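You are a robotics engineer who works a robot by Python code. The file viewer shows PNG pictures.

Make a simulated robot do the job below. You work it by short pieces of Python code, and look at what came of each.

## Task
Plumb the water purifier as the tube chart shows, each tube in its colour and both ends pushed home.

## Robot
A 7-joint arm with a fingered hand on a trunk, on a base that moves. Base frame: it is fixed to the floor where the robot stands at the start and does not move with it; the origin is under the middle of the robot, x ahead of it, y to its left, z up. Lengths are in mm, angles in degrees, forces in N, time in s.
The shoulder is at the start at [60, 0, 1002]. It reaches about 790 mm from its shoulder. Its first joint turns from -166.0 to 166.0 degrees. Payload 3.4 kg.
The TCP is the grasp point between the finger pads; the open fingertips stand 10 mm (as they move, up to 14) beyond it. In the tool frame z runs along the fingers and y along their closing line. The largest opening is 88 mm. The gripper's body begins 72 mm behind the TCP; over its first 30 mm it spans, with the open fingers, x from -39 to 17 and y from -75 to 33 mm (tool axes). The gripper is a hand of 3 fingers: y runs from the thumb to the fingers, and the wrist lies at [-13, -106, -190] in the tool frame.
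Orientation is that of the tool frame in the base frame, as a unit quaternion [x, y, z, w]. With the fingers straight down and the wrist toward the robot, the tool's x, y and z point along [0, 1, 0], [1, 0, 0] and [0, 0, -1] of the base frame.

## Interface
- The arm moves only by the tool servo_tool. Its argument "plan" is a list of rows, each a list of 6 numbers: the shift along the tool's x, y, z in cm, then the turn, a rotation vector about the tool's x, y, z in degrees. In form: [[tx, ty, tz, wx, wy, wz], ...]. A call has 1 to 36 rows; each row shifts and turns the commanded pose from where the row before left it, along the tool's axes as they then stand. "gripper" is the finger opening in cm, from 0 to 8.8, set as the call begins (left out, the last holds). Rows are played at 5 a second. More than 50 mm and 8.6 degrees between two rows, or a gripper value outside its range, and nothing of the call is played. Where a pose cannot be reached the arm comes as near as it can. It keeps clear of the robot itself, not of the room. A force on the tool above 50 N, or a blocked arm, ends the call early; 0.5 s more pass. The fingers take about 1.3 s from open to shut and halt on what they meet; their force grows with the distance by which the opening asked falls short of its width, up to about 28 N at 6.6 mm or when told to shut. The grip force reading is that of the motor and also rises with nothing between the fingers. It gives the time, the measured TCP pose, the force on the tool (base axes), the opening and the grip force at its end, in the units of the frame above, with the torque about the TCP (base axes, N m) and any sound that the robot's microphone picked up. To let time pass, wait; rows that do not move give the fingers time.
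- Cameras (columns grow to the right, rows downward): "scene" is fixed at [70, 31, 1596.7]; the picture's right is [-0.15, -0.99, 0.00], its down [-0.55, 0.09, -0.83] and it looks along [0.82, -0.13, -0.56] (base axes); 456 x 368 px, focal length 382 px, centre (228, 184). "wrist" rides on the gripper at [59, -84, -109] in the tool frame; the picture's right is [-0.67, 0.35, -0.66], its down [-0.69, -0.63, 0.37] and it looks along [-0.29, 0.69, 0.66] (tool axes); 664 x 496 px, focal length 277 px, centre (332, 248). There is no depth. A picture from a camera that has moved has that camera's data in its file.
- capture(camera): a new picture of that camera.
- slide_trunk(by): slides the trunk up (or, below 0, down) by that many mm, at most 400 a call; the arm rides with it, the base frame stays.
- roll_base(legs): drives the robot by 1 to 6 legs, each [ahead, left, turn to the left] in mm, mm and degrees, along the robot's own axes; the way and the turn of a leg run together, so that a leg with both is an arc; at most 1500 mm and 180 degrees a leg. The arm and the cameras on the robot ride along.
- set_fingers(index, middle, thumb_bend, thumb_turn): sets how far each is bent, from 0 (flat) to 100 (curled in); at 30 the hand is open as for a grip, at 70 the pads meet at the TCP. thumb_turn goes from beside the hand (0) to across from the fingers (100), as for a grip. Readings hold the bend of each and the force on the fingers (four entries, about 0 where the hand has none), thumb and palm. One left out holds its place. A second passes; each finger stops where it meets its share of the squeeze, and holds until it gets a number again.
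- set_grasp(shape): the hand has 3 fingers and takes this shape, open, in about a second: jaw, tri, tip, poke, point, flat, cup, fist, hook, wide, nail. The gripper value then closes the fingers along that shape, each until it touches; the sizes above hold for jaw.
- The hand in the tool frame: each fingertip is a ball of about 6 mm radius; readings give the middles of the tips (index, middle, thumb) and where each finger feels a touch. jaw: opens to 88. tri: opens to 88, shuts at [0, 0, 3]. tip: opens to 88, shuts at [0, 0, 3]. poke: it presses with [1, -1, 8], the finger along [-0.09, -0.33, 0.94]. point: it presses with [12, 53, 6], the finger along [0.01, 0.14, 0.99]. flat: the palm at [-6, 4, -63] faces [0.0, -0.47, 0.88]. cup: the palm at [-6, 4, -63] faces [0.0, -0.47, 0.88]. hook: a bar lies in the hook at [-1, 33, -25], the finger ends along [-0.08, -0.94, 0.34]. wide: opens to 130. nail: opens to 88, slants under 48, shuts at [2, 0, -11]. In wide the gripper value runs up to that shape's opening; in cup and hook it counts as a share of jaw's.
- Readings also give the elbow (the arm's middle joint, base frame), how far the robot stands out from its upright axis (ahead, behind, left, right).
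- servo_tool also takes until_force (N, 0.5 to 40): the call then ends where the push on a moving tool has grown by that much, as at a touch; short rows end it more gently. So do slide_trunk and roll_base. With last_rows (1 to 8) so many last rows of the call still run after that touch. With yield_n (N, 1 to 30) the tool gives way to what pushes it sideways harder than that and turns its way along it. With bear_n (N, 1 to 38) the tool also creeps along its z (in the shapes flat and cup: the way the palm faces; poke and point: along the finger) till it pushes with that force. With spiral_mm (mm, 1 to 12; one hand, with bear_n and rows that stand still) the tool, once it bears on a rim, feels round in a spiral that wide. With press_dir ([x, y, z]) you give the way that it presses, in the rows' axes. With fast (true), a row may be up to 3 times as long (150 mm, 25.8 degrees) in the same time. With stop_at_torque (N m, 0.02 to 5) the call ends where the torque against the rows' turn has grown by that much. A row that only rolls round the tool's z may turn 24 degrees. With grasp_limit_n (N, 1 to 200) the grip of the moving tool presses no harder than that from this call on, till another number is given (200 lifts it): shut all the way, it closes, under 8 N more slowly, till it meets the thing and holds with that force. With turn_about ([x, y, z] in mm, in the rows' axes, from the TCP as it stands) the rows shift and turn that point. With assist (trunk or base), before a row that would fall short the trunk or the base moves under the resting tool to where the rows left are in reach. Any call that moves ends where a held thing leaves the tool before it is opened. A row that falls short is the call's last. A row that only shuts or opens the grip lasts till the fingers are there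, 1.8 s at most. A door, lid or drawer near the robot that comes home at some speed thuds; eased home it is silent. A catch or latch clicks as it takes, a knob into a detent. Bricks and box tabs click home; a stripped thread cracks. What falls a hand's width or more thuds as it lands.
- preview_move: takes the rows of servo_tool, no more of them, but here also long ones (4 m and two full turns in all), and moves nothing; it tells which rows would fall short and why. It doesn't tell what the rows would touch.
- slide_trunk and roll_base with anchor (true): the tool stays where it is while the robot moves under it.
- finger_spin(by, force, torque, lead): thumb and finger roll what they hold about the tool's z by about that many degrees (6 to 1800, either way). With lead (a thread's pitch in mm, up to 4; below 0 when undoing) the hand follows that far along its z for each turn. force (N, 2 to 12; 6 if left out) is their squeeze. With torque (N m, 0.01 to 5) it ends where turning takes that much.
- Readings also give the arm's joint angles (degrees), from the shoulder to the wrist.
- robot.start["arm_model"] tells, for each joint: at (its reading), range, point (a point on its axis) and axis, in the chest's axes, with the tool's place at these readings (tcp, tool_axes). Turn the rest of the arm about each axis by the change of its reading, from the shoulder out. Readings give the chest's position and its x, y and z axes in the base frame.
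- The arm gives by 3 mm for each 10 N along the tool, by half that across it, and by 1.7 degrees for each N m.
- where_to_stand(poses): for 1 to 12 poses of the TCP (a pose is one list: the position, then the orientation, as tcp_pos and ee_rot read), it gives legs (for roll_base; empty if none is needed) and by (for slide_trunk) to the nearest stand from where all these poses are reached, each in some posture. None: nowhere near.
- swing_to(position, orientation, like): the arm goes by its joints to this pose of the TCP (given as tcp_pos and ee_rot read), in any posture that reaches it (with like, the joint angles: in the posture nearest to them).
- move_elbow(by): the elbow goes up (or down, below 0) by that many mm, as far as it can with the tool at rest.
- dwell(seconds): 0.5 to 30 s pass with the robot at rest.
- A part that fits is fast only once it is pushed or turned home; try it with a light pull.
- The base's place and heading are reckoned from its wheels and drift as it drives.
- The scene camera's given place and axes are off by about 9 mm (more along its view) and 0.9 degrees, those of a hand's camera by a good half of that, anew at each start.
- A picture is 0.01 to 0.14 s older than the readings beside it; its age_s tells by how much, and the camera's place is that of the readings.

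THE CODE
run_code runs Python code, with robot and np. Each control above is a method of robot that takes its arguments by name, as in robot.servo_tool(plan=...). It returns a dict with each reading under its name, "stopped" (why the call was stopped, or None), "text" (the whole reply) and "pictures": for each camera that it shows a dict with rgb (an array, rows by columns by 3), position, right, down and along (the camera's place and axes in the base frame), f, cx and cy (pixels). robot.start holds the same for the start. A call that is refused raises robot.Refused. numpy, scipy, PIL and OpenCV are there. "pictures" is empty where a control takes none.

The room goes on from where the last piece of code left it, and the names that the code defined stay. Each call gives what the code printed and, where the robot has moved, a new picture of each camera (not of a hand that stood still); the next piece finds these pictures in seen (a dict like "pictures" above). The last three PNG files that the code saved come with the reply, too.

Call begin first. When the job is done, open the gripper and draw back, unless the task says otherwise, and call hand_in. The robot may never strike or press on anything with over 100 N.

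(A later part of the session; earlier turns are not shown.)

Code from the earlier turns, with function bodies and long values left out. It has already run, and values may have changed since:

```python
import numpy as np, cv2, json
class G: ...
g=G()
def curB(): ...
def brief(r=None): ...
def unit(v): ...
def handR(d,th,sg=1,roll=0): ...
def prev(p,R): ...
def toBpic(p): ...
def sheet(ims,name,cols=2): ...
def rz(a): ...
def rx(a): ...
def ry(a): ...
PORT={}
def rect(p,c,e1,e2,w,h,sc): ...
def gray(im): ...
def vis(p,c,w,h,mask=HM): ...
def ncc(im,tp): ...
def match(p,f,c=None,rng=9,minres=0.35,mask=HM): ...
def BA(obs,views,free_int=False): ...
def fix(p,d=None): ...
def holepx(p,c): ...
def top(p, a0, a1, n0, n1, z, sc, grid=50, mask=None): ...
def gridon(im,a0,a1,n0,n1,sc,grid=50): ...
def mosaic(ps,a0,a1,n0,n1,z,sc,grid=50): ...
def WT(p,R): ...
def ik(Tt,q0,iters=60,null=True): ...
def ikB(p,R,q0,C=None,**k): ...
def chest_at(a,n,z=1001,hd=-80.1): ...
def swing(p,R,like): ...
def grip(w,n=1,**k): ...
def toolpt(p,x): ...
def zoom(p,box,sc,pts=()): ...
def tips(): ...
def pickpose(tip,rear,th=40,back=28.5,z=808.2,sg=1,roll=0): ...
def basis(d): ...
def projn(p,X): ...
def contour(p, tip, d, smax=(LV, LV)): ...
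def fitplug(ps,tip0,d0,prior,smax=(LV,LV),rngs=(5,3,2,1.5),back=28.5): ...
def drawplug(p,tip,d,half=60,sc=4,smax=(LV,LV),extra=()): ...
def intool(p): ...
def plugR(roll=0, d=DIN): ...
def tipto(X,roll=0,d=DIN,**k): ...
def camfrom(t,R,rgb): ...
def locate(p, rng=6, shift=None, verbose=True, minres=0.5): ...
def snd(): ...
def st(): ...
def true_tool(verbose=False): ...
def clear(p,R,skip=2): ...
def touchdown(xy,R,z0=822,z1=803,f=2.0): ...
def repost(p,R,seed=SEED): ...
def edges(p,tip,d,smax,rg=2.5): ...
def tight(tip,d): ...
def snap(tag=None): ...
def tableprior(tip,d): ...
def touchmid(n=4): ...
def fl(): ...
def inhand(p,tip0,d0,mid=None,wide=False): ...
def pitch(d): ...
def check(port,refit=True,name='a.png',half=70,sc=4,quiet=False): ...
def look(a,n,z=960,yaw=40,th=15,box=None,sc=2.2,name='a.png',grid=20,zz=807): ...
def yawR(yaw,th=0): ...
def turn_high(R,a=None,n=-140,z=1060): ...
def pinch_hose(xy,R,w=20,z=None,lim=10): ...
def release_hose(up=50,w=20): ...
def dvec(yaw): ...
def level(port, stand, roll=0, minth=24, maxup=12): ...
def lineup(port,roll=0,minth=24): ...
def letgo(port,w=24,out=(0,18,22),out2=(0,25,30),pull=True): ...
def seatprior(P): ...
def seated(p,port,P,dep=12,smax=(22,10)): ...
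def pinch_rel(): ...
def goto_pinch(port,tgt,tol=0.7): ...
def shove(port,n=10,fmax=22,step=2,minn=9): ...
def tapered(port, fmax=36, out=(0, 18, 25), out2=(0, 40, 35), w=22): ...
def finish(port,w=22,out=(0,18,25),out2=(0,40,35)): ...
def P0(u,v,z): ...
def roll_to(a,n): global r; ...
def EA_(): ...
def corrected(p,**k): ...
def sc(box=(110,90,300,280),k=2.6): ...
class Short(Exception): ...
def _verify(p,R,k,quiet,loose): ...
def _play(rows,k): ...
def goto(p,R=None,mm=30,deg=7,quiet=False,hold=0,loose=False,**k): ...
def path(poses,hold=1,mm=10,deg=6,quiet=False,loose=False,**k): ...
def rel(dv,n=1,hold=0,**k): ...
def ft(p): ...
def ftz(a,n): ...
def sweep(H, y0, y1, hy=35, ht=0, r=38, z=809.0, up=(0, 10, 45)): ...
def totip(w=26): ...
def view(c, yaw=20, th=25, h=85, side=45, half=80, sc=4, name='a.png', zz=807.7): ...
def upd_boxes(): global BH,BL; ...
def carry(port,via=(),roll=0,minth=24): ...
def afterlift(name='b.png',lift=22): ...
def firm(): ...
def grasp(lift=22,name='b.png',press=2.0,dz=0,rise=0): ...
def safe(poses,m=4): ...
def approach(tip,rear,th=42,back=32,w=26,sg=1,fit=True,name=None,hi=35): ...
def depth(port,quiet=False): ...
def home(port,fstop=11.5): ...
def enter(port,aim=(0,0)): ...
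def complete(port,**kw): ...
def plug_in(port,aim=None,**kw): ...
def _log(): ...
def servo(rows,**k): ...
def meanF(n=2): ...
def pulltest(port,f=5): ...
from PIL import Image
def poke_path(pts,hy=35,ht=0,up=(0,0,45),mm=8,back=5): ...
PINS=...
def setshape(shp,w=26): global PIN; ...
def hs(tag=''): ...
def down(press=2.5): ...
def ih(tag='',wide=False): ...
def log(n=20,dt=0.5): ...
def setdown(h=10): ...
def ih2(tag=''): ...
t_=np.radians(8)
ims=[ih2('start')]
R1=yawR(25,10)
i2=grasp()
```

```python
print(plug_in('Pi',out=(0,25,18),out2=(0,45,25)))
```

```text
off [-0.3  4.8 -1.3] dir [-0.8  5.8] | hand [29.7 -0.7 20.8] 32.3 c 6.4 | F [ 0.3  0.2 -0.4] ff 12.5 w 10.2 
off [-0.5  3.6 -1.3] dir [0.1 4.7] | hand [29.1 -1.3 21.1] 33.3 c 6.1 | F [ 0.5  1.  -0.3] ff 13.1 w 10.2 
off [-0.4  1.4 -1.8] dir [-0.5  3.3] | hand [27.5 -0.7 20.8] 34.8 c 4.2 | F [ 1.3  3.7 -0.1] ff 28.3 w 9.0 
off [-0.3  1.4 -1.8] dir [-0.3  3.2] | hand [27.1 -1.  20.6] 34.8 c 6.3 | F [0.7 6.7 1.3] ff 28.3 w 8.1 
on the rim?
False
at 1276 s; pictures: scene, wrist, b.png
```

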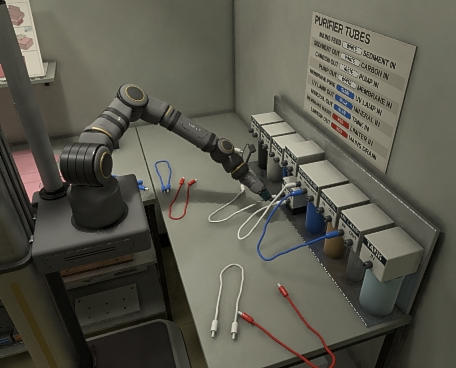

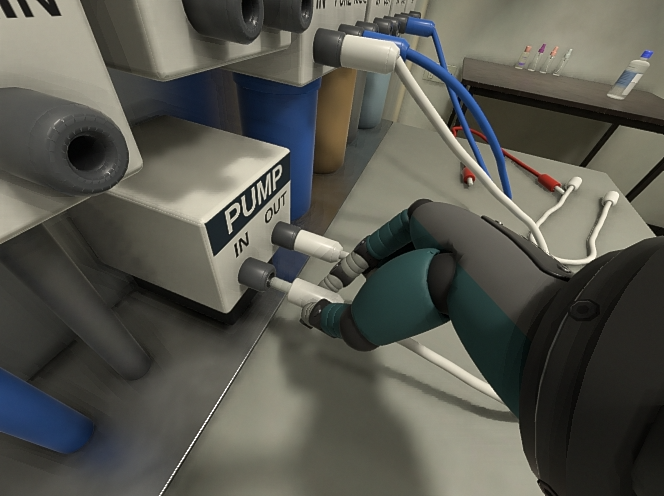

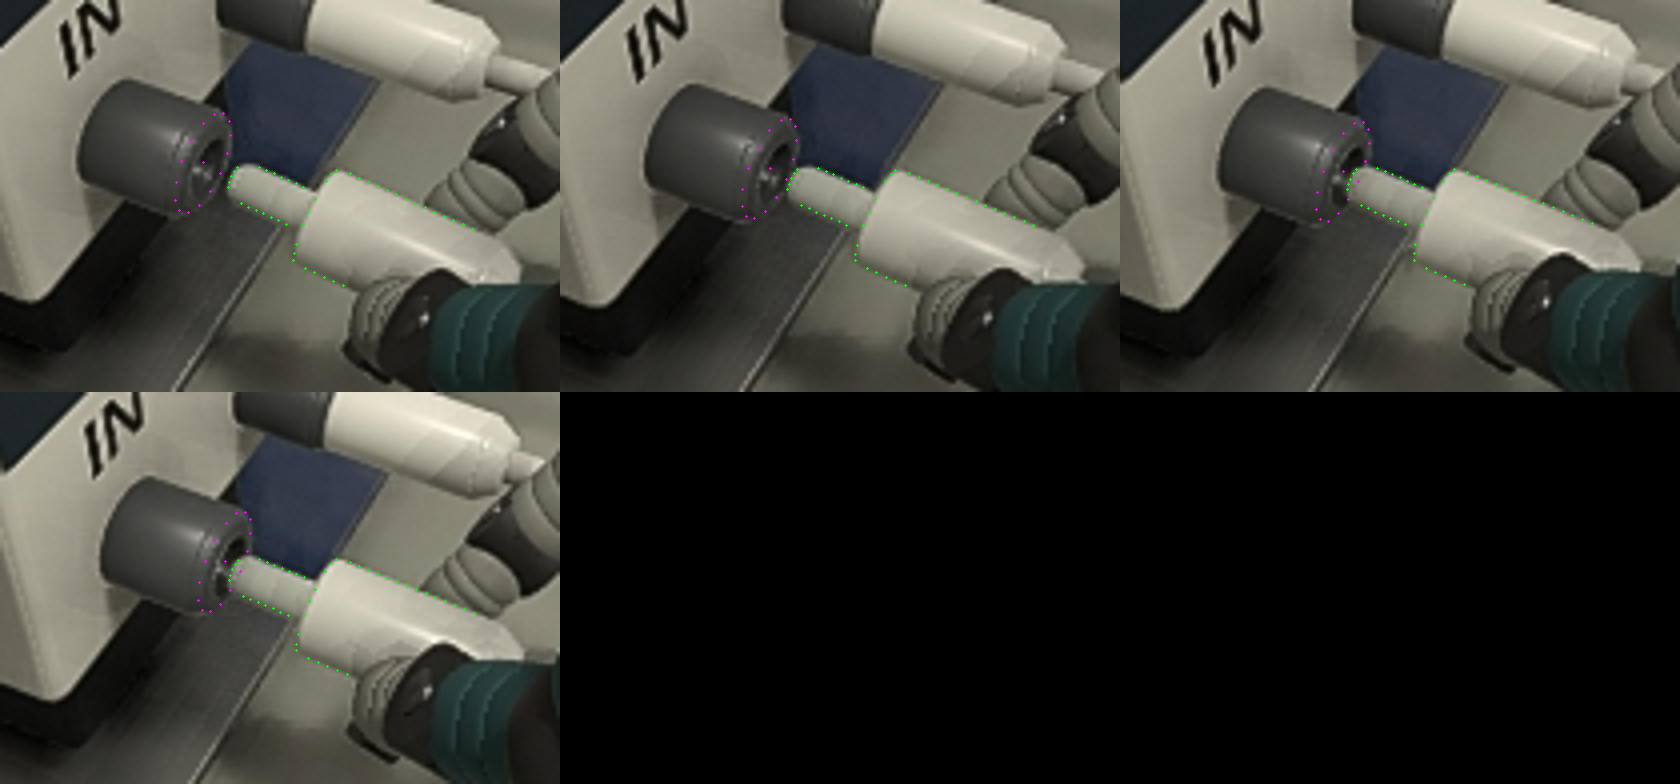

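```python
rel([0,3.5,0],2,1,grasp_limit_n=19);ims=[check('Pi',name=None)]
A=np.array([0.2,0,0.3])
rel((A+[0,3,0]-g.off),1,1);ims.append(check('Pi',name=None))
rel((A+[0,1.2,0]-g.off)*[0.8,1,0.8],1,1);ims.append(check('Pi',name=None))
rel([0,-1.5,0],1,1);ims.append(check('Pi',name=None))
sheet(ims,'a.png',2)
```

```text
off [-1.7  1.4 -1.2] dir [-2.   5.4] | hand [28.3 -0.1 20.3] 32.8 c 6.5 | F [-0.   1.  -0.8] ff 8.5 w 11.3 
off [0.2 3.5 1. ] dir [-1.8  6.6] | hand [28.6 -0.4 19.8] 31.5 c 7.7 | F [-0.1 -0.1 -0.4] ff 8.5 w 11.5 
off [0.1 1.  0.4] dir [-2.1  6.4] | hand [28.5 -0.3 19.9] 31.8 c 8.1 | F [-0.2  0.   0. ] ff 8.9 w 11.1 
off [ 0.8  0.5 -0.3] dir [-0.1  4.1] | hand [27.3 -1.4 20.6] 34.1 c 7.5 | F [-0.2  0.4 -0.8] ff 8.9 w 11.1
at 1280 s; pictures: scene, wrist, a.png
```

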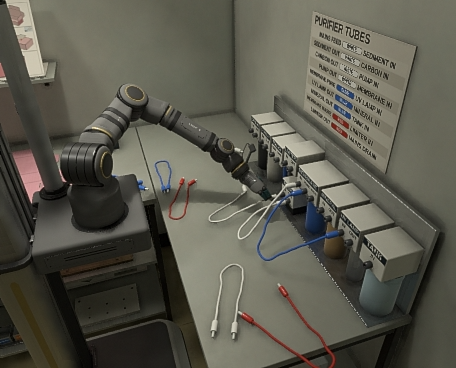

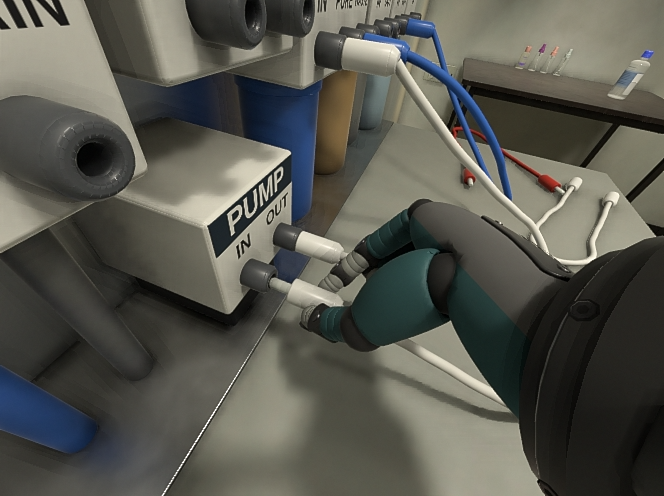

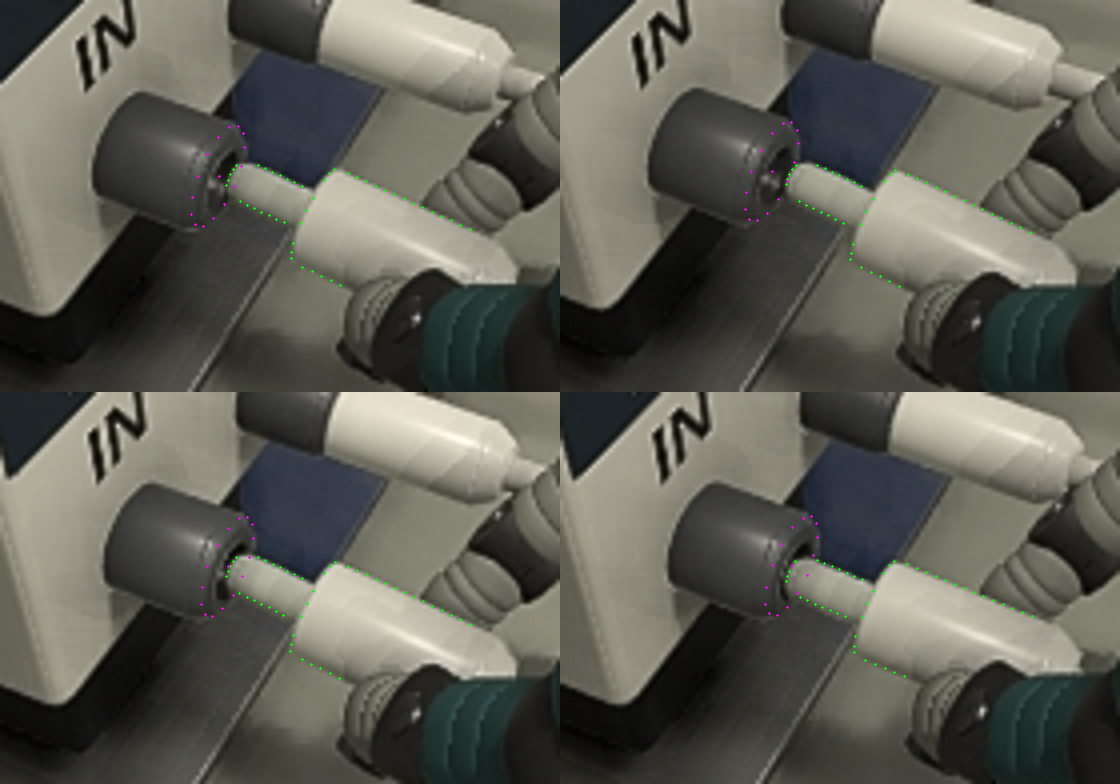

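```python
ims=[]
for i in range(3):
    rel([0,-1.3,0],1,1);ims.append(check('Pi',name=None))
    if g.F[1]>3.5: break
sheet(ims,'a.png',3)
```

```text
off [ 0.7 -0.5 -0.5] dir [-0.4  4.8] | hand [27.5 -1.3 20.2] 33.3 c 6.3 | F [-0.4  0.9  0.3] ff 8.2 w 11.1 
off [ 0.8 -1.4  0.8] dir [-0.7  7.4] | hand [28.3 -1.  19.1] 30.7 c 7.7 | F [-0.8  1.9 -0.7] ff 8.3 w 11.1 
off [ 0.5 -2.2  0.6] dir [-0.8  7.6] | hand [28.1 -0.9 18.9] 30.6 c 6.8 | F [-0.3  3.3 -0.1] ff 18.5 w 10.2
at 1283 s; pictures: scene, wrist, a.png
```

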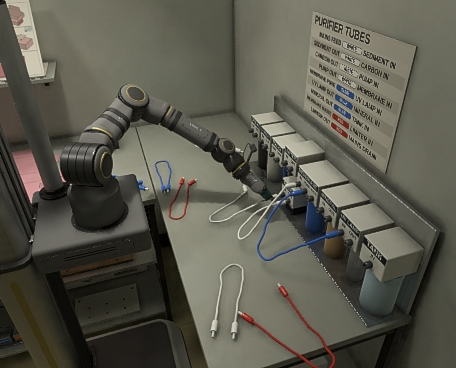

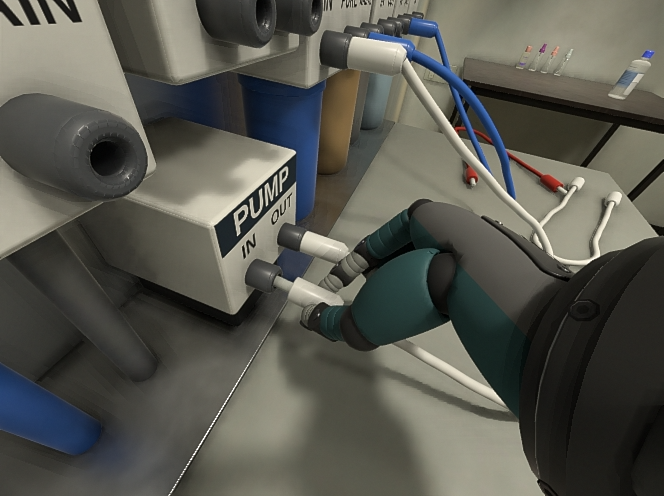

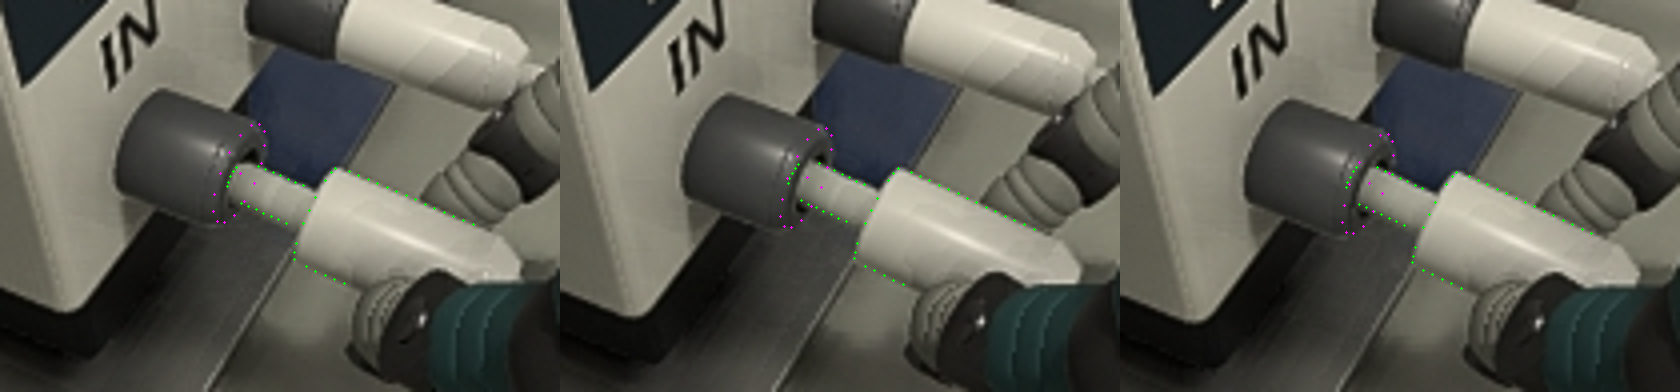

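```python
g.dep=2.2
rel([0,-1.2,1.8],2,1);depth('Pi')
rel([0,-1.5,0.8],2,1);depth('Pi')
if g.dep>3.2:
    grip(0,1,grasp_limit_n=200)
    print(complete('Pi',out=(0,25,18),out2=(0,45,25)))
else: Image.fromarray(g.im).save('a.png')
```

```text
depth 1.8 lat [-0.  -0.2] dir [-4.  -0.3] c 6.9 F [-0.7  3.8 -0.3] w 10.1 18.7 
   depth 3.4 lat [-0.1 -0. ] dir [0.3 3.9] c 5.7 F [-0.1  4.5 -1.6] w 10.1 18.6 
   depth 6.3 lat [-0. -0.] dir [0.7 3.2] c 8.7 F [ 0.5  3.6 -0.4] w 9.2 28.3 
   depth 7.1 lat [-0.  0.] dir [0.6 3.4] c 7.8 F [-0.1  5.8 -0.7] w 9.3 28.2 
   depth 7.4 lat [ 0.1 -0.1] dir [-0.1  2.7] c 8.3 F [-0.8  7.8 -0.2] w 9.3 28.5 
   depth 7.9 lat [ 0.2 -0.1] dir [0.3 1.9] c 7.4 F [-0.4 10.6 -0.3] w 9.3 28.4 
   depth 8.7 lat [ 0.1 -0.1] dir [0.7 1.6] c 8.6 F [-0.1 12.  -0.2] w 9.6 27.8 
pinch at [ 0.4 42.8  0.3]
seat [ 0.3 -8.5 -0.1] [ -1.  -57.3   0.9] 9.9
[-0.3  3.1  0.5] [[2.1, 5.6, 6.1], None, [0.8, -5.9, 5.7]]
[0.5 4.5 0. ] 3.1 [[1.8, 4.1, 4.9], None, [1.1, -6.2, 6.0]]
  pinch [-1.1 36.3  0.7] F [-0.1  7.1  1.1] w 3.1 5.2 
  pinch [-1.  35.6  1.3] F [-0.4 10.2  0.5] w 3.1 4.8 
  pinch [-1.  35.3  1.5] F [ 0.4 13.2  1.5] w 3.1 5.0 
  pinch [-1.2 34.2  1.4] F [-0.2 16.4  2.5] w 3.1 4.7 
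  pinch [-1.3 32.5  1.7] F [-0.5 17.9  3.3] w 3.1 5.1 
  pinch [-1.8 29.1  2.4] F [ 0.4 18.1  4.4] w 3.4 5.1 
  pinch [-1.4 27.8  2.7] F [ 1.  16.1  5.7] w 3.4 4.9 
  pinch [-1.  26.2  3.6] F [ 0.6 18.   5.3] w 3.4 5.5 
  pinch [-1.4 24.8  3.6] F [ 2.1 18.2  6.3] w 3.4 4.8 
  pinch [-0.9 23.3  3.7] F [ 1.4 20.6  7.4] w 3.4 5.8 
False
at 1311 s; pictures: scene, wrist, a.png
```

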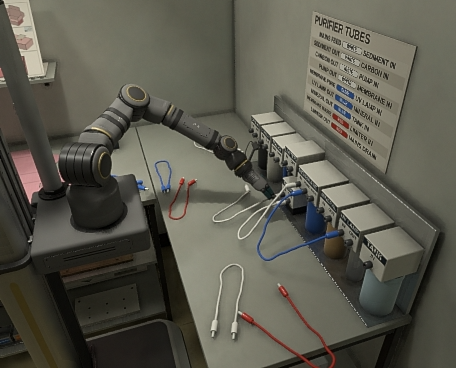

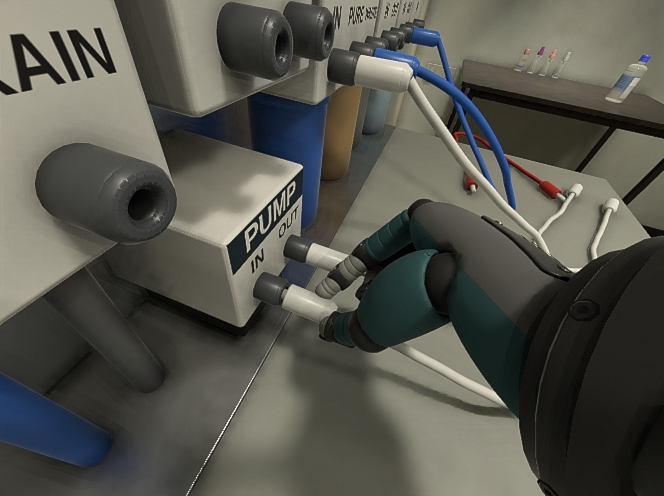

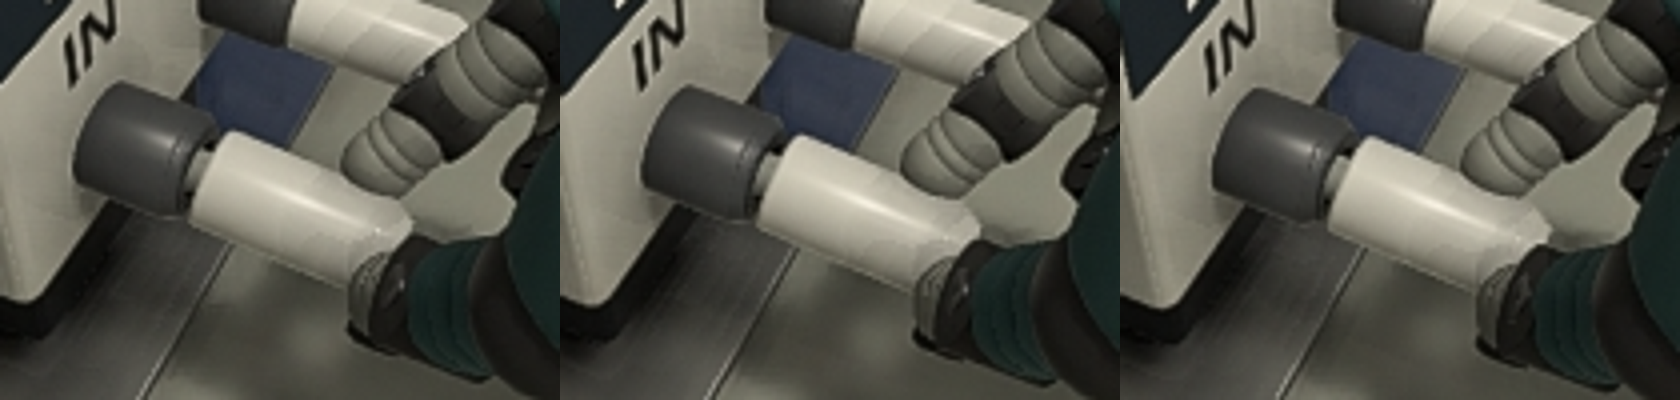

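```python
def tapered(port,fmax=36,lim=200,dz=-1.5,**k):
    # plug is part-way in and let go: push it home from its rear taper
    p=goto_pinch(port,[0,43,dz]);tp,d=seated(p,port,g.P,7.5)
    if (tp-g.P)[1]<-11.5: print('already home');return True
    grip(8.5,3,grasp_limit_n=15)
    rel([0,-14,0],14,0,until_force=5);print(meanF(),g.r.get('touch'))
    t=g.r.get('touch')
    if not(t and t[0] and t[2]):
        rel([0,-2,0],2,2);print(meanF(),g.r.get('touch'))
    rel([0,-1.5,0],2,2,gripper=0,grasp_limit_n=lim);print(meanF(),g.r['gripper_width'],g.r['finger_force'],g.r.get('touch'))
    t=g.r.get('touch')
    if not(t and t[0] and t[2]): print('no two-sided hold');return False
    return shove(port,16,fmax,minn=25)
print(clear(*curB()))
rel([0,8,-1],3,1);grip(20,2,grasp_limit_n=200)
ok=tapered('Pi');print(ok)
```

```text
(5.9, 2, 27)
pinch at [-0.1 42.7 -0.1]
seat [  0.1 -10.    0. ] [ -1.5 -57.3   0.9] 9.8
[0.4 2.3 0.3] [[3.2, 5.9, 5.8], None, [0.5, -6.1, 4.2]]
[-0.7  5.7  0.5] 2.6 11.2 [[1.1, 4.5, 4.4], None, [0.9, -5.9, 3.9]]
  pinch [-0.7 33.6 -0.3] F [-0.5 10.2  0.9] w 1.9 4.3 
   ** 1327.1 heard: snap
  pinch [-0.6 31.4  0.1] F [-0.7 10.6  0.7] w 1.8 5.0 ['heard: snap']
  pinch [-0.8 30.7  0.8] F [-0.7 13.4  0.6] w 1.8 5.1 
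  pinch [-1.3 30.1  1. ] F [-0.2 17.   1.9] w 1.8 5.0 
True
at 1329 s; pictures: scene, wrist, a.png
```

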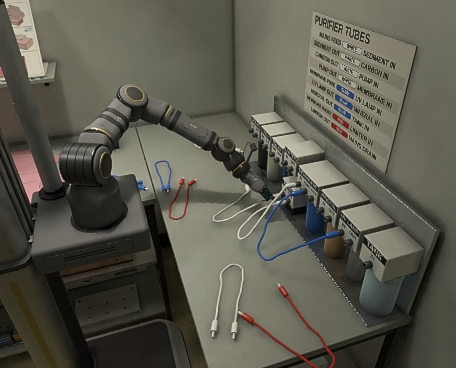

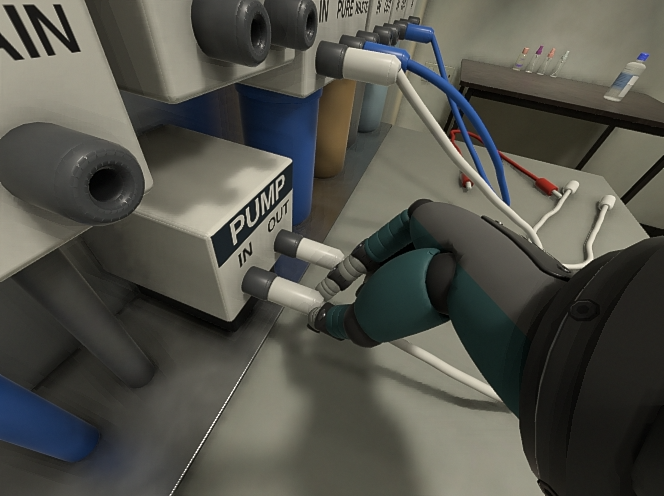

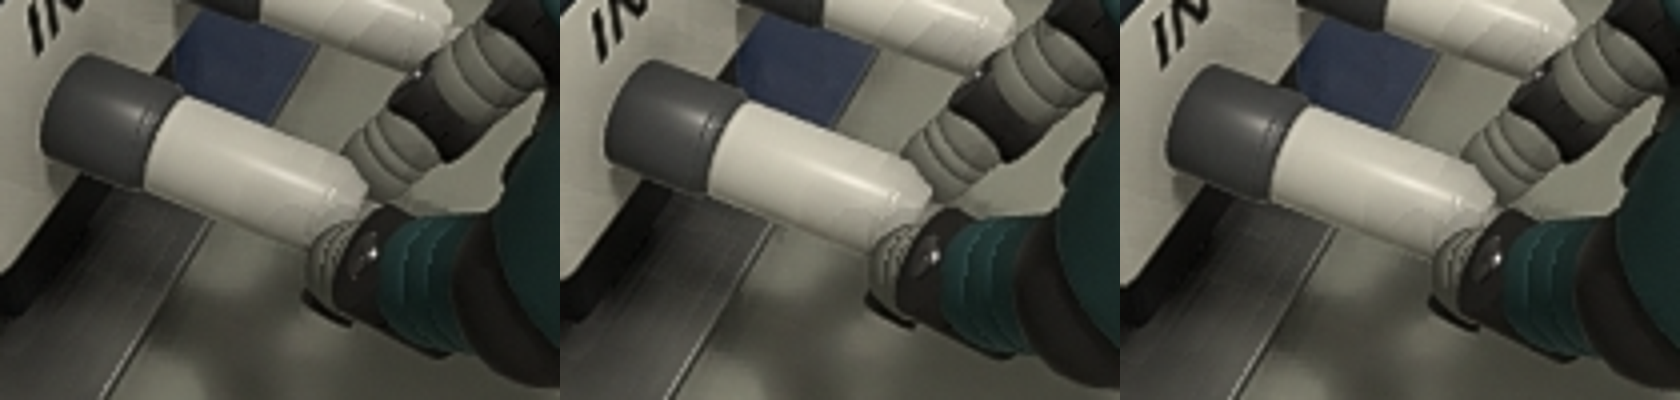

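```python
finish('Pi',w=20,out=(0,25,18),out2=(0,45,25));upd_boxes()
goto([-120,-240,940],yawR(20,28),quiet=True)
view((-50,-260),yaw=25,th=25,h=110,side=50,half=130,sc=3);brief()
```

```text
seat [  0.2 -12.3   0. ] [ -1.1 -57.3  -0. ] 10.7
DONE ['Mp', 'Ui', 'Po', 'Mi', 'Pi']
t 1337.0 B [-104.8 -267.6  918.9] F [-0.2  0.1  0.2] w 18.1 ff 0.1 q [ 99. -52. 122. 110.  -1.  23. 116.]
at 1337 s; pictures: scene, wrist, b.png, a.png
```

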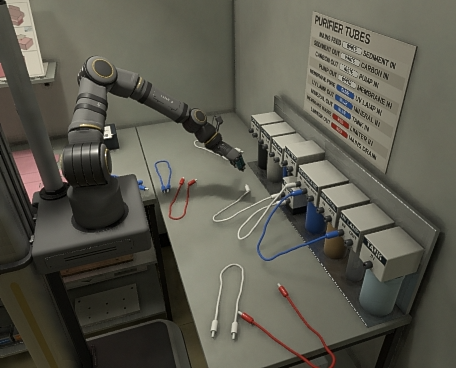

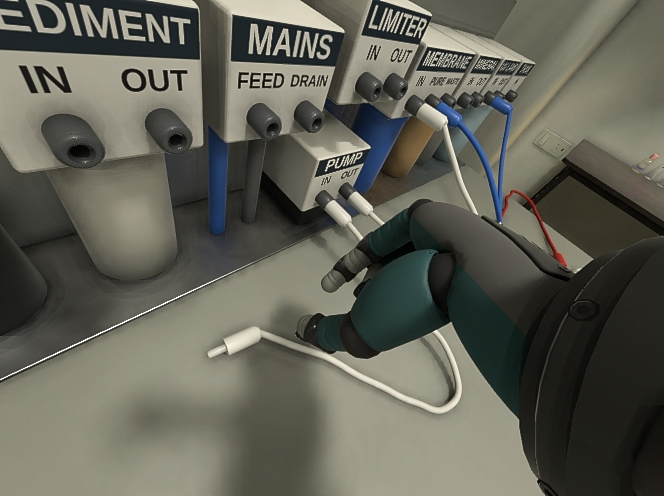

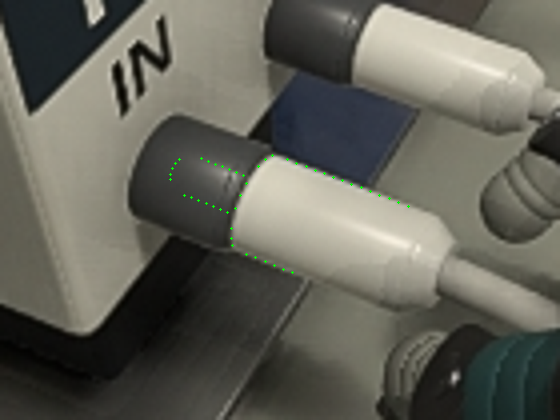

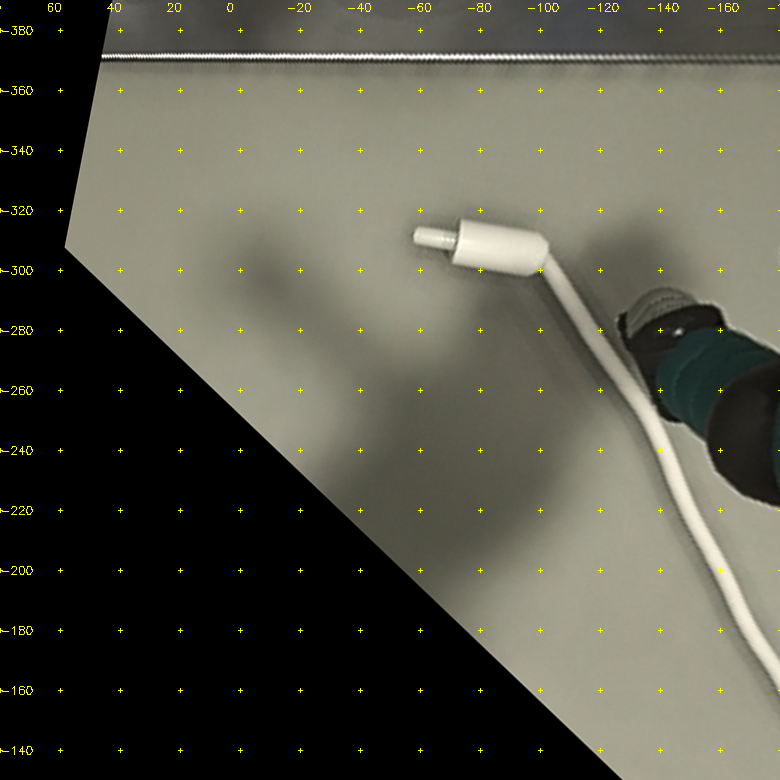

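```python
inhand_tip=inhand if 'inhand_tip' not in globals() else inhand_tip
def inhand_jaw(p,tip0,d0,mid=None,wide=False):
    mid=g.jmid
    def pr(tip,d):
        c=tip+d*((mid-tip)@d)
        return np.concatenate([(c-mid)/0.35,[(d[1]-g.jyaw)*57.3/0.8]])
    best=None;q=intool(p);L=(tip0-mid)@d0;th0=np.degrees(np.arctan2(d0[2],d0[0]))
    for da,dl in [(0,0),(-6,0),(6,0),(0,-3),(0,3),(-12,0),(12,0)]:
        t_=np.radians(th0+da);d=unit([np.cos(t_),g.jyaw,np.sin(t_)])
        tp,d,c=fitplug([q],mid+d*(L+dl),d,pr,smax=(20,4),rngs=(4,2.5,1.5))
        e,gm=edges(q,tp,d,(20,4),rg=1.0);c+=np.sum(1-np.clip(gm/12,0,1))
        if best is None or c<best[2]: best=(tp,d,c)
        if best[2]<6 and not wide: break
    return best
def inhand(p,tip0,d0,mid=None,wide=False):
    return (inhand_jaw if g.r['shape']=='jaw' else inhand_tip)(p,tip0,d0,mid,wide)
def touch3(n=4):
    T=[]
    for i in range(n):
        t=g.r.get('touch')
        if t and t[0] and t[1] and t[2]: T.append(t)
        if i<n-1: g.r=robot.dwell(seconds=0.5)
    return np.mean(T,0) if T else None
def jgrasp(name='b.png',lim=14):
    z=down(2.0)
    if z>1.8: print('stopped high');return None
    tp,d,th,back,sg=g.pl
    grip(0,4,grasp_limit_n=lim);hs('shut');t=g.r.get('touch')
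    if not(t and t[0] and t[1] and t[2]) or g.r['gripper_width']<7:
        print('bad grasp');Image.fromarray(zoom(snap(),(240,220,400,360),4)).save(name);return None
    p=snap();tp2,d2,c=fitplug([p],tp,d,tableprior,smax=(20,4),rngs=(4,2.5,1.5));t,R=p['tool']
    tip=R.T@(tp2-t);dr=R.T@d2;print('on table: tip',tip,'pitch',pitch(dr),'yaw',round(dr[1]*57.3,1),'c',round(c,1));im0=drawplug(p,tp2,d2,half=60,smax=(20,4))
    rel([0,0,10],1,2);T=touch3(5)
    if T is None: print('no hold');return None
    ty=(T[0,1]-T[1,1])/(T[0,0]-T[1,0]);tm=((T[0]*0.64+T[1]*0.36)+T[2])/2
    axm=tip+dr*((tm-tip)@dr)
    print('touch',T.ravel(),'yaw',round(ty*57.3,1),'mid',tm,'axis there',axm)
    g.jmid=axm;g.jyaw=dr[1];g.mid=axm;g.touch=T;g.jt=(tm,ty)
    p=snap();g.tip,g.dir,c=inhand(p,tip,dr)
    print('inhand',g.tip,pitch(g.dir),'c',round(c,1),'w',g.r['gripper_width'],'ff',g.r['finger_force'])
    sheet([im0,drawplug(intool(p),g.tip,g.dir,half=60,smax=(20,4))],name,2)
    return True if c<14 else None
setshape('jaw',26)
im=approach((-58,-311.5),(-102,-304),th=12,back=26,name='c.png')
i2=jgrasp()
```

```text
clear (36.8, 5, 'table') (30.4, 7, 11)
t 1343.5 B [ -84.4 -308.6  822.2] F [ 0.  -0.4 -1. ] w 27.8 ff 0.1 q [129. -58. 142. 101. -54. -14. 109.] 
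fit [ -55.6 -310.6  807.7] [56.6 -9.2 -0. ] 1.6
[-0.4 -0.2  1.4] [811.5 807.8 810.7]
down t 1346.4 w 27.8 ff 0.1 [0.0, 1.1, 0.0, 0.0, 0.1] touch [None, [-12.5, 17.2, 9.4], None] tips [5.3, 19.4, 2.4] [-0.1, -19.7, 2.0] stopped in row 8: the force on the tool changed by as much as was asked; the commanded pose now lies on the row's line, as far along as the tool got
shut t 1348.2 w 10.7 ff 14.0 [6.4, 4.6, 0.1, 0.0, 12.1] touch [[3.4, 5.3, 2.7], [-8.7, 3.8, 3.2], [0.0, -9.8, 3.3]] tips [4.3, 8.2, 2.7] [1.7, -12.9, 2.3] 
on table: tip [24.5 -2.3 10.6] pitch 12.2 yaw 3.5 c 4.5
touch [ 4.8  4.9  4.1 -9.   3.9  3.1 -0.2 -9.5  3.3] yaw 4.1 mid [-0.2 -2.5  3.5] axis there [-0.5 -3.8  5.2]
inhand [24.2 -2.4 10.8] 12.4 c 4.8 w 9.1 ff 14.3
at 1351 s; pictures: scene, wrist, c.png, b.png
```

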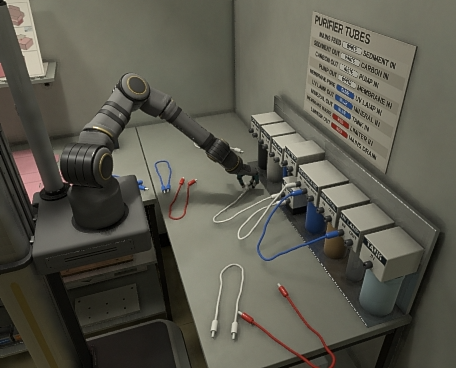

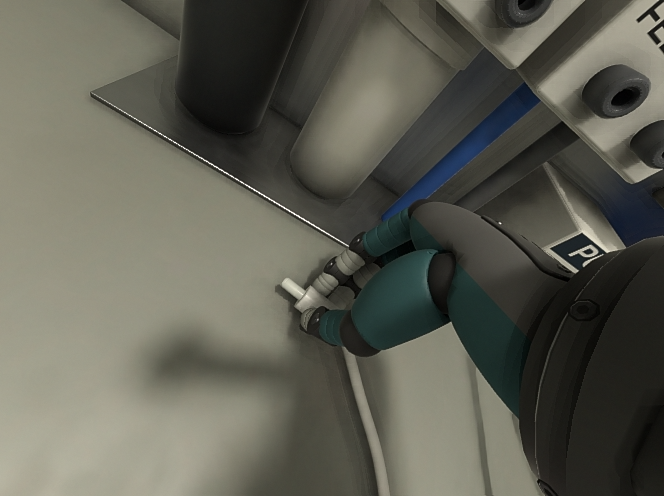

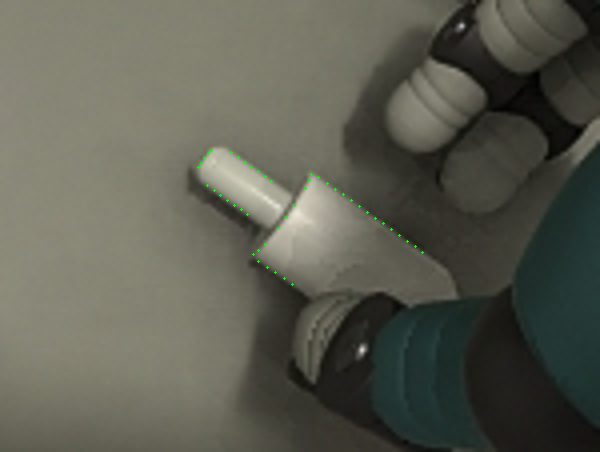

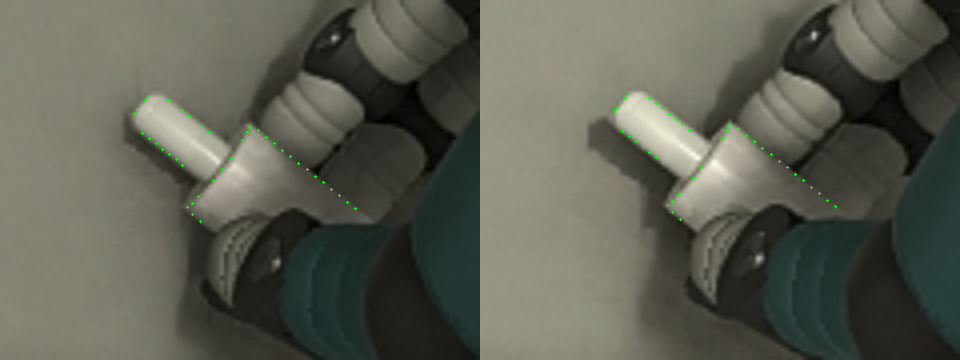

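```python
def reach(port,rolls=(0,10,20,30,40)):
    for roll in rolls:
        R=plugR(roll);end=PORT[port]+[0,-18,0]-R@g.tip
        q,e,pts=ikB(end,R,[120,-75,110,50,35,75,125] if PORT[port][0]>-300 else g.r['joint angles']);w=end+R@[-13,-106,-190]
        print(port,roll,round(e,1),q.round(0),clear(end,R),w,np.linalg.norm(w-pts[1]).round(0))
reach('Co');reach('Ci',(20,30,40,50))
```

```text
Co 0 43.6 [137. -83. 108.  10.  33.  99. 119.] (10.2, 3, 7) [ 122.5 -301.  1147.3] 615.0
Co 10 21.6 [139. -83. 107.  10.  43.  96. 120.] (8.0, 2, 9) [  88.4 -301.  1161.5] 596.0
Co 20 1.9 [140. -83.  99.  14.  59.  91. 118.] (2.7, 2, 9) [  52.3 -301.  1169.6] 577.0
Co 30 0.0 [130. -74. 112.  41.  54.  78. 107.] (0.5, 2, 9) [  15.3 -301.  1171.3] 558.0
Co 40 0.0 [128. -70. 114.  53.  62.  71.  99.] (-0.8, 4, 9) [ -21.4 -301.  1166.5] 541.0
Ci 20 23.8 [139. -83. 106.  10.  52.  92. 122.] (-2.1, 2, 8) [  90.4 -301.  1169.7] 598.0
Ci 30 2.7 [140. -83.  99.  14.  67.  87. 120.] (-3.6, 2, 8) [  53.4 -301.  1171.4] 578.0
Ci 40 0.0 [130. -75. 113.  41.  63.  75. 107.] (-3.6, 2, 8) [  16.7 -301.  1166.6] 558.0
Ci 50 0.0 [128. -71. 115.  53.  72.  69.  98.] (-3.6, 2, 8) [ -18.6 -301.  1155.6] 541.0
at 1351 s; pictures: none, as the robot has not moved
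```

```python
def jset(w=26,up=40):
    rel([0,0,-16],8,0,until_force=1.8);z=tips()[:,2].min();print('set down, tips at',z)
    grip(w,2,grasp_limit_n=200);rel([0,0,up],2,0)
jset()
goto([0,-260,920],yawR(90,15),quiet=True)
goto([110,-260,900],yawR(110,15),hold=2)
p=snap();Image.fromarray(top(p,60,380,-420,-160,807.7,3,10)).save('a.png')
```

```text
t 1352.8 B [ -82.2 -305.6  812.6] F [ 0.3 -1.3  1.2] w 9.1 ff 13.9 q [120. -65. 132. 101. -56. -21. 121.] STOP:stopped in row 6: the force on the tool changed by as much as was asked; the commanded pose now lies on the row's line, as far along as the tool got
set down, tips at 808.3169970571937
t 1358.3 B [ 111.1 -260.6  902.5] F [ 1.  -0.2 -0.3] w 27.6 ff 0.0 q [106. -60. 126.  89. -84. -32. 139.]
at 1358 s; pictures: scene, wrist, a.png
```

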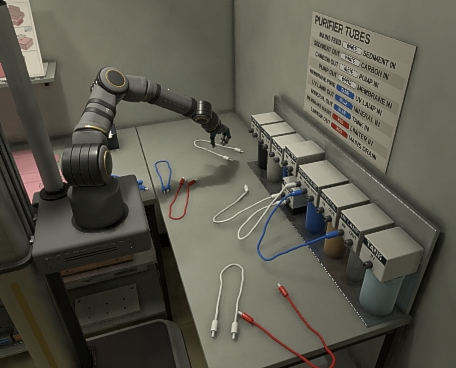

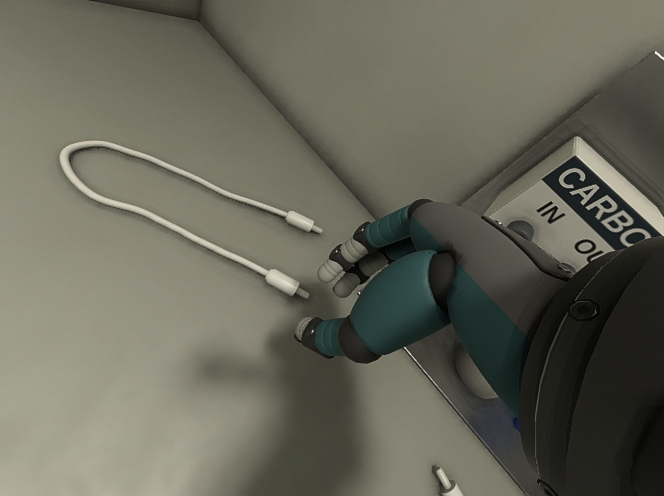

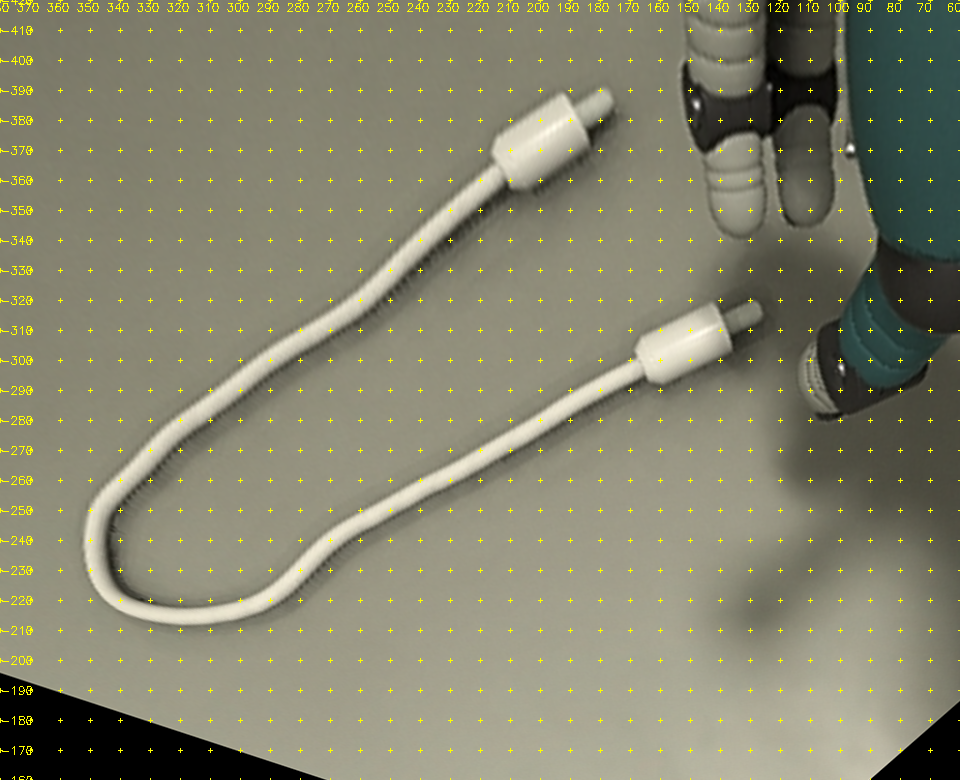

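```python
def rgrab(tip,rear,th=3,back=29,w=26,lim=14,name=None):
    # reversed jaw hold, only for moving a plug about on the bench
    setshape('jaw',w) if g.r['shape']!='jaw' else None
    pp,Rp=pickpose(tip,rear,-th,back,sg=-1);c1,c2=clear(pp,Rp),clear(pp+[0,0,35],Rp);q,e,_=ikB(pp,Rp,g.r['joint angles']);print('clear',c1,c2,'ik',round(e,1),q.round(0))
    if min(c1[0],c2[0])<3: raise Short('too close')
    goto(pp+[0,0,35],Rp,quiet=True,gripper=w/10);goto(pp+[0,0,12],Rp,hold=1,mm=15,quiet=True)
    d=unit([tip[0]-rear[0],tip[1]-rear[1],0]);g.pl=(np.array([tip[0],tip[1],807.7]),d,-th,back,-1)
    z=down(2.0)
    if z>2.8: print('stopped high');return False
    grip(0,4,grasp_limit_n=lim);hs('shut');t=g.r.get('touch')
    if not(t and (t[0] or t[1]) and t[2]) or g.r['gripper_width']<6: print('bad grasp');return False
    rel([0,0,10],1,1);t=g.r.get('touch');print(t,g.r['gripper_width'])
    return bool(t and (t[0] or t[1]) and t[2])
ok=rgrab((126,-316.5),(167,-298));print(ok)
if ok:
    path(safe([((110,-265,830),yawR(120,3)),((-10,-215,830),yawR(150,3))]),mm=12,hold=2)
    p=snap();Image.fromarray(top(p,-80,320,-420,-60,807.7,2.5,20)).save('a.png')
```

```text
clear (37.8, 5, 'table') (61.4, 7, 3) ik 19.8 [ 115.  -83.  125.   55. -103.  -30.  165.]
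[-0.8  0.2 -1.1] [806.8 805.9 808.5]
down t 1363.8 w 26.6 ff 0.0 [0.0, 0.2, 0.0, 0.0, 0.0] touch None tips [4.8, 18.4, 3.7] [0.5, -18.8, 1.9] stopped in row 9: the force on the tool changed by as much as was asked; the commanded pose now lies on the row's line, as far along as the tool got
shut t 1366.1 w 9.4 ff 14.1 [8.9, 5.4, 0.0, 0.0, 14.0] touch [[3.9, 6.0, 3.5], [-9.4, 4.8, 4.2], [0.4, -8.8, 2.7]] tips [3.9, 9.0, 2.7] [1.2, -11.7, 2.3] 
[[3.8, 4.9, 2.6], [-9.0, 4.9, 3.4], [0.0, -9.0, 2.9]] 8.6
True
t 1371.5 B [  -9.2 -215.6  826.4] F [0.2 0.2 0. ] w 8.7 ff 13.4 q [115. -64. 128. 105. -65. -58.  69.]
at 1372 s; pictures: scene, wrist, a.png
```

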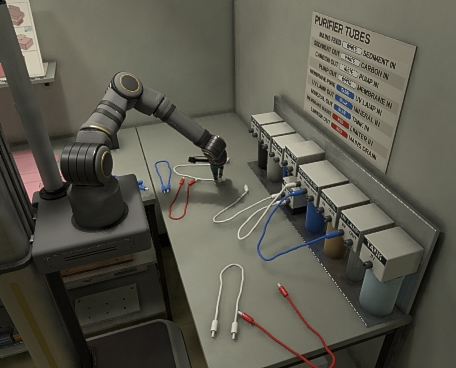

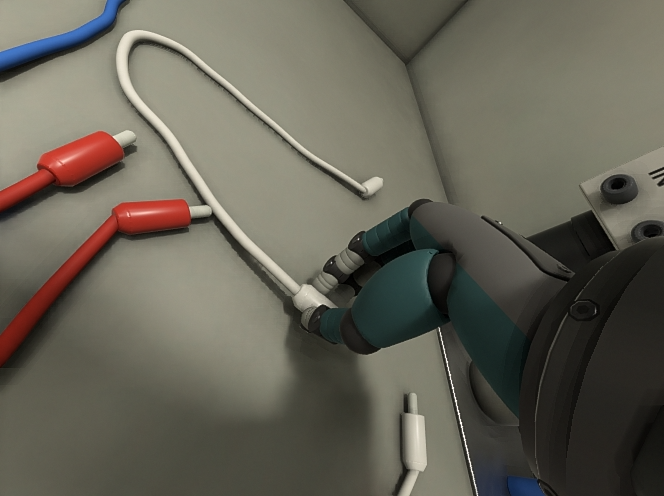

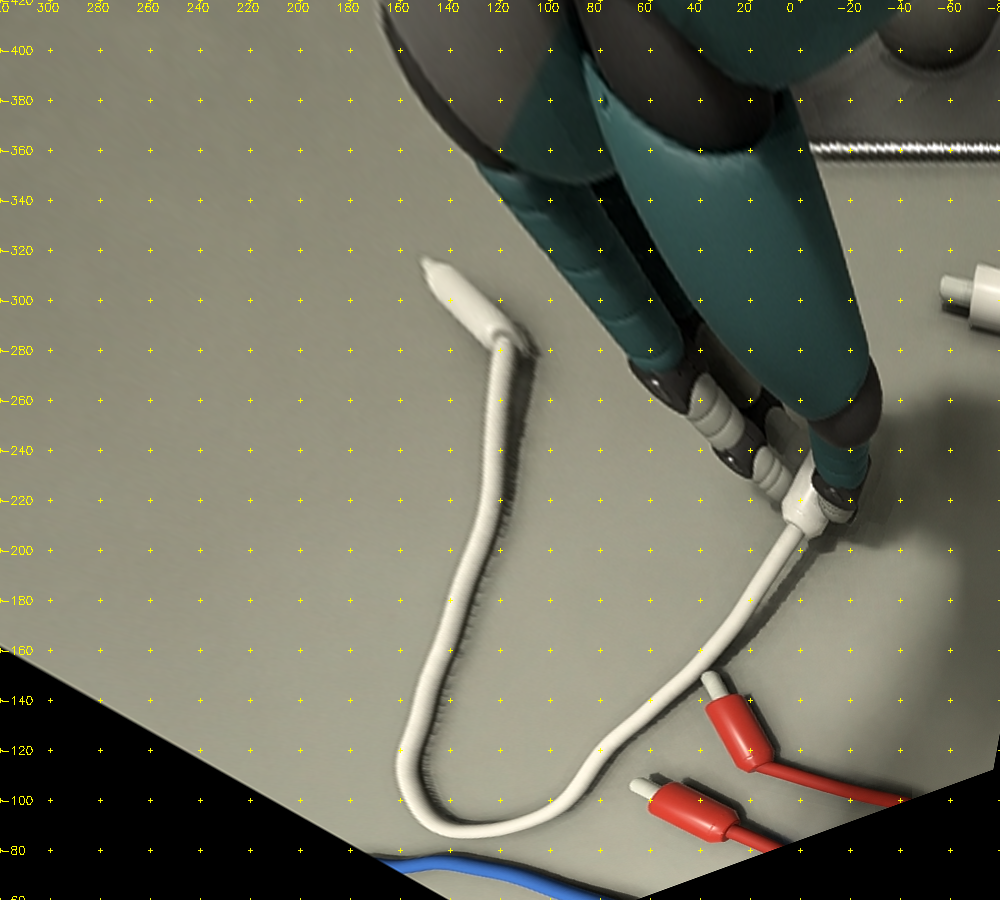

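```python
path(safe([((-45,-235,840),yawR(165,3)),((-85,-225,835),yawR(180,3)),((-85,-225,822),yawR(180,3))]),mm=10,hold=1)
jset()
p=snap();Image.fromarray(top(p,-120,280,-420,-60,807.7,2.5,20)).save('a.png')
```

```text
t 1375.3 B [ -84.4 -226.1  823.4] F [-0.2 -0.4  0.4] w 8.3 ff 13.8 q [131. -72. 125.  92. -81. -81.  49.] 
t 1377.5 B [ -85.1 -223.8  817.6] F [0.2 0.4 4.5] w 10.0 ff 6.1 q [131. -73. 125.  92. -80. -81.  48.] STOP:stopped in row 6: the force on the tool changed by as much as was asked; the commanded pose now lies on the row's line, as far along as the tool got
set down, tips at 815.6022748491131
at 1381 s; pictures: scene, wrist, a.png
```

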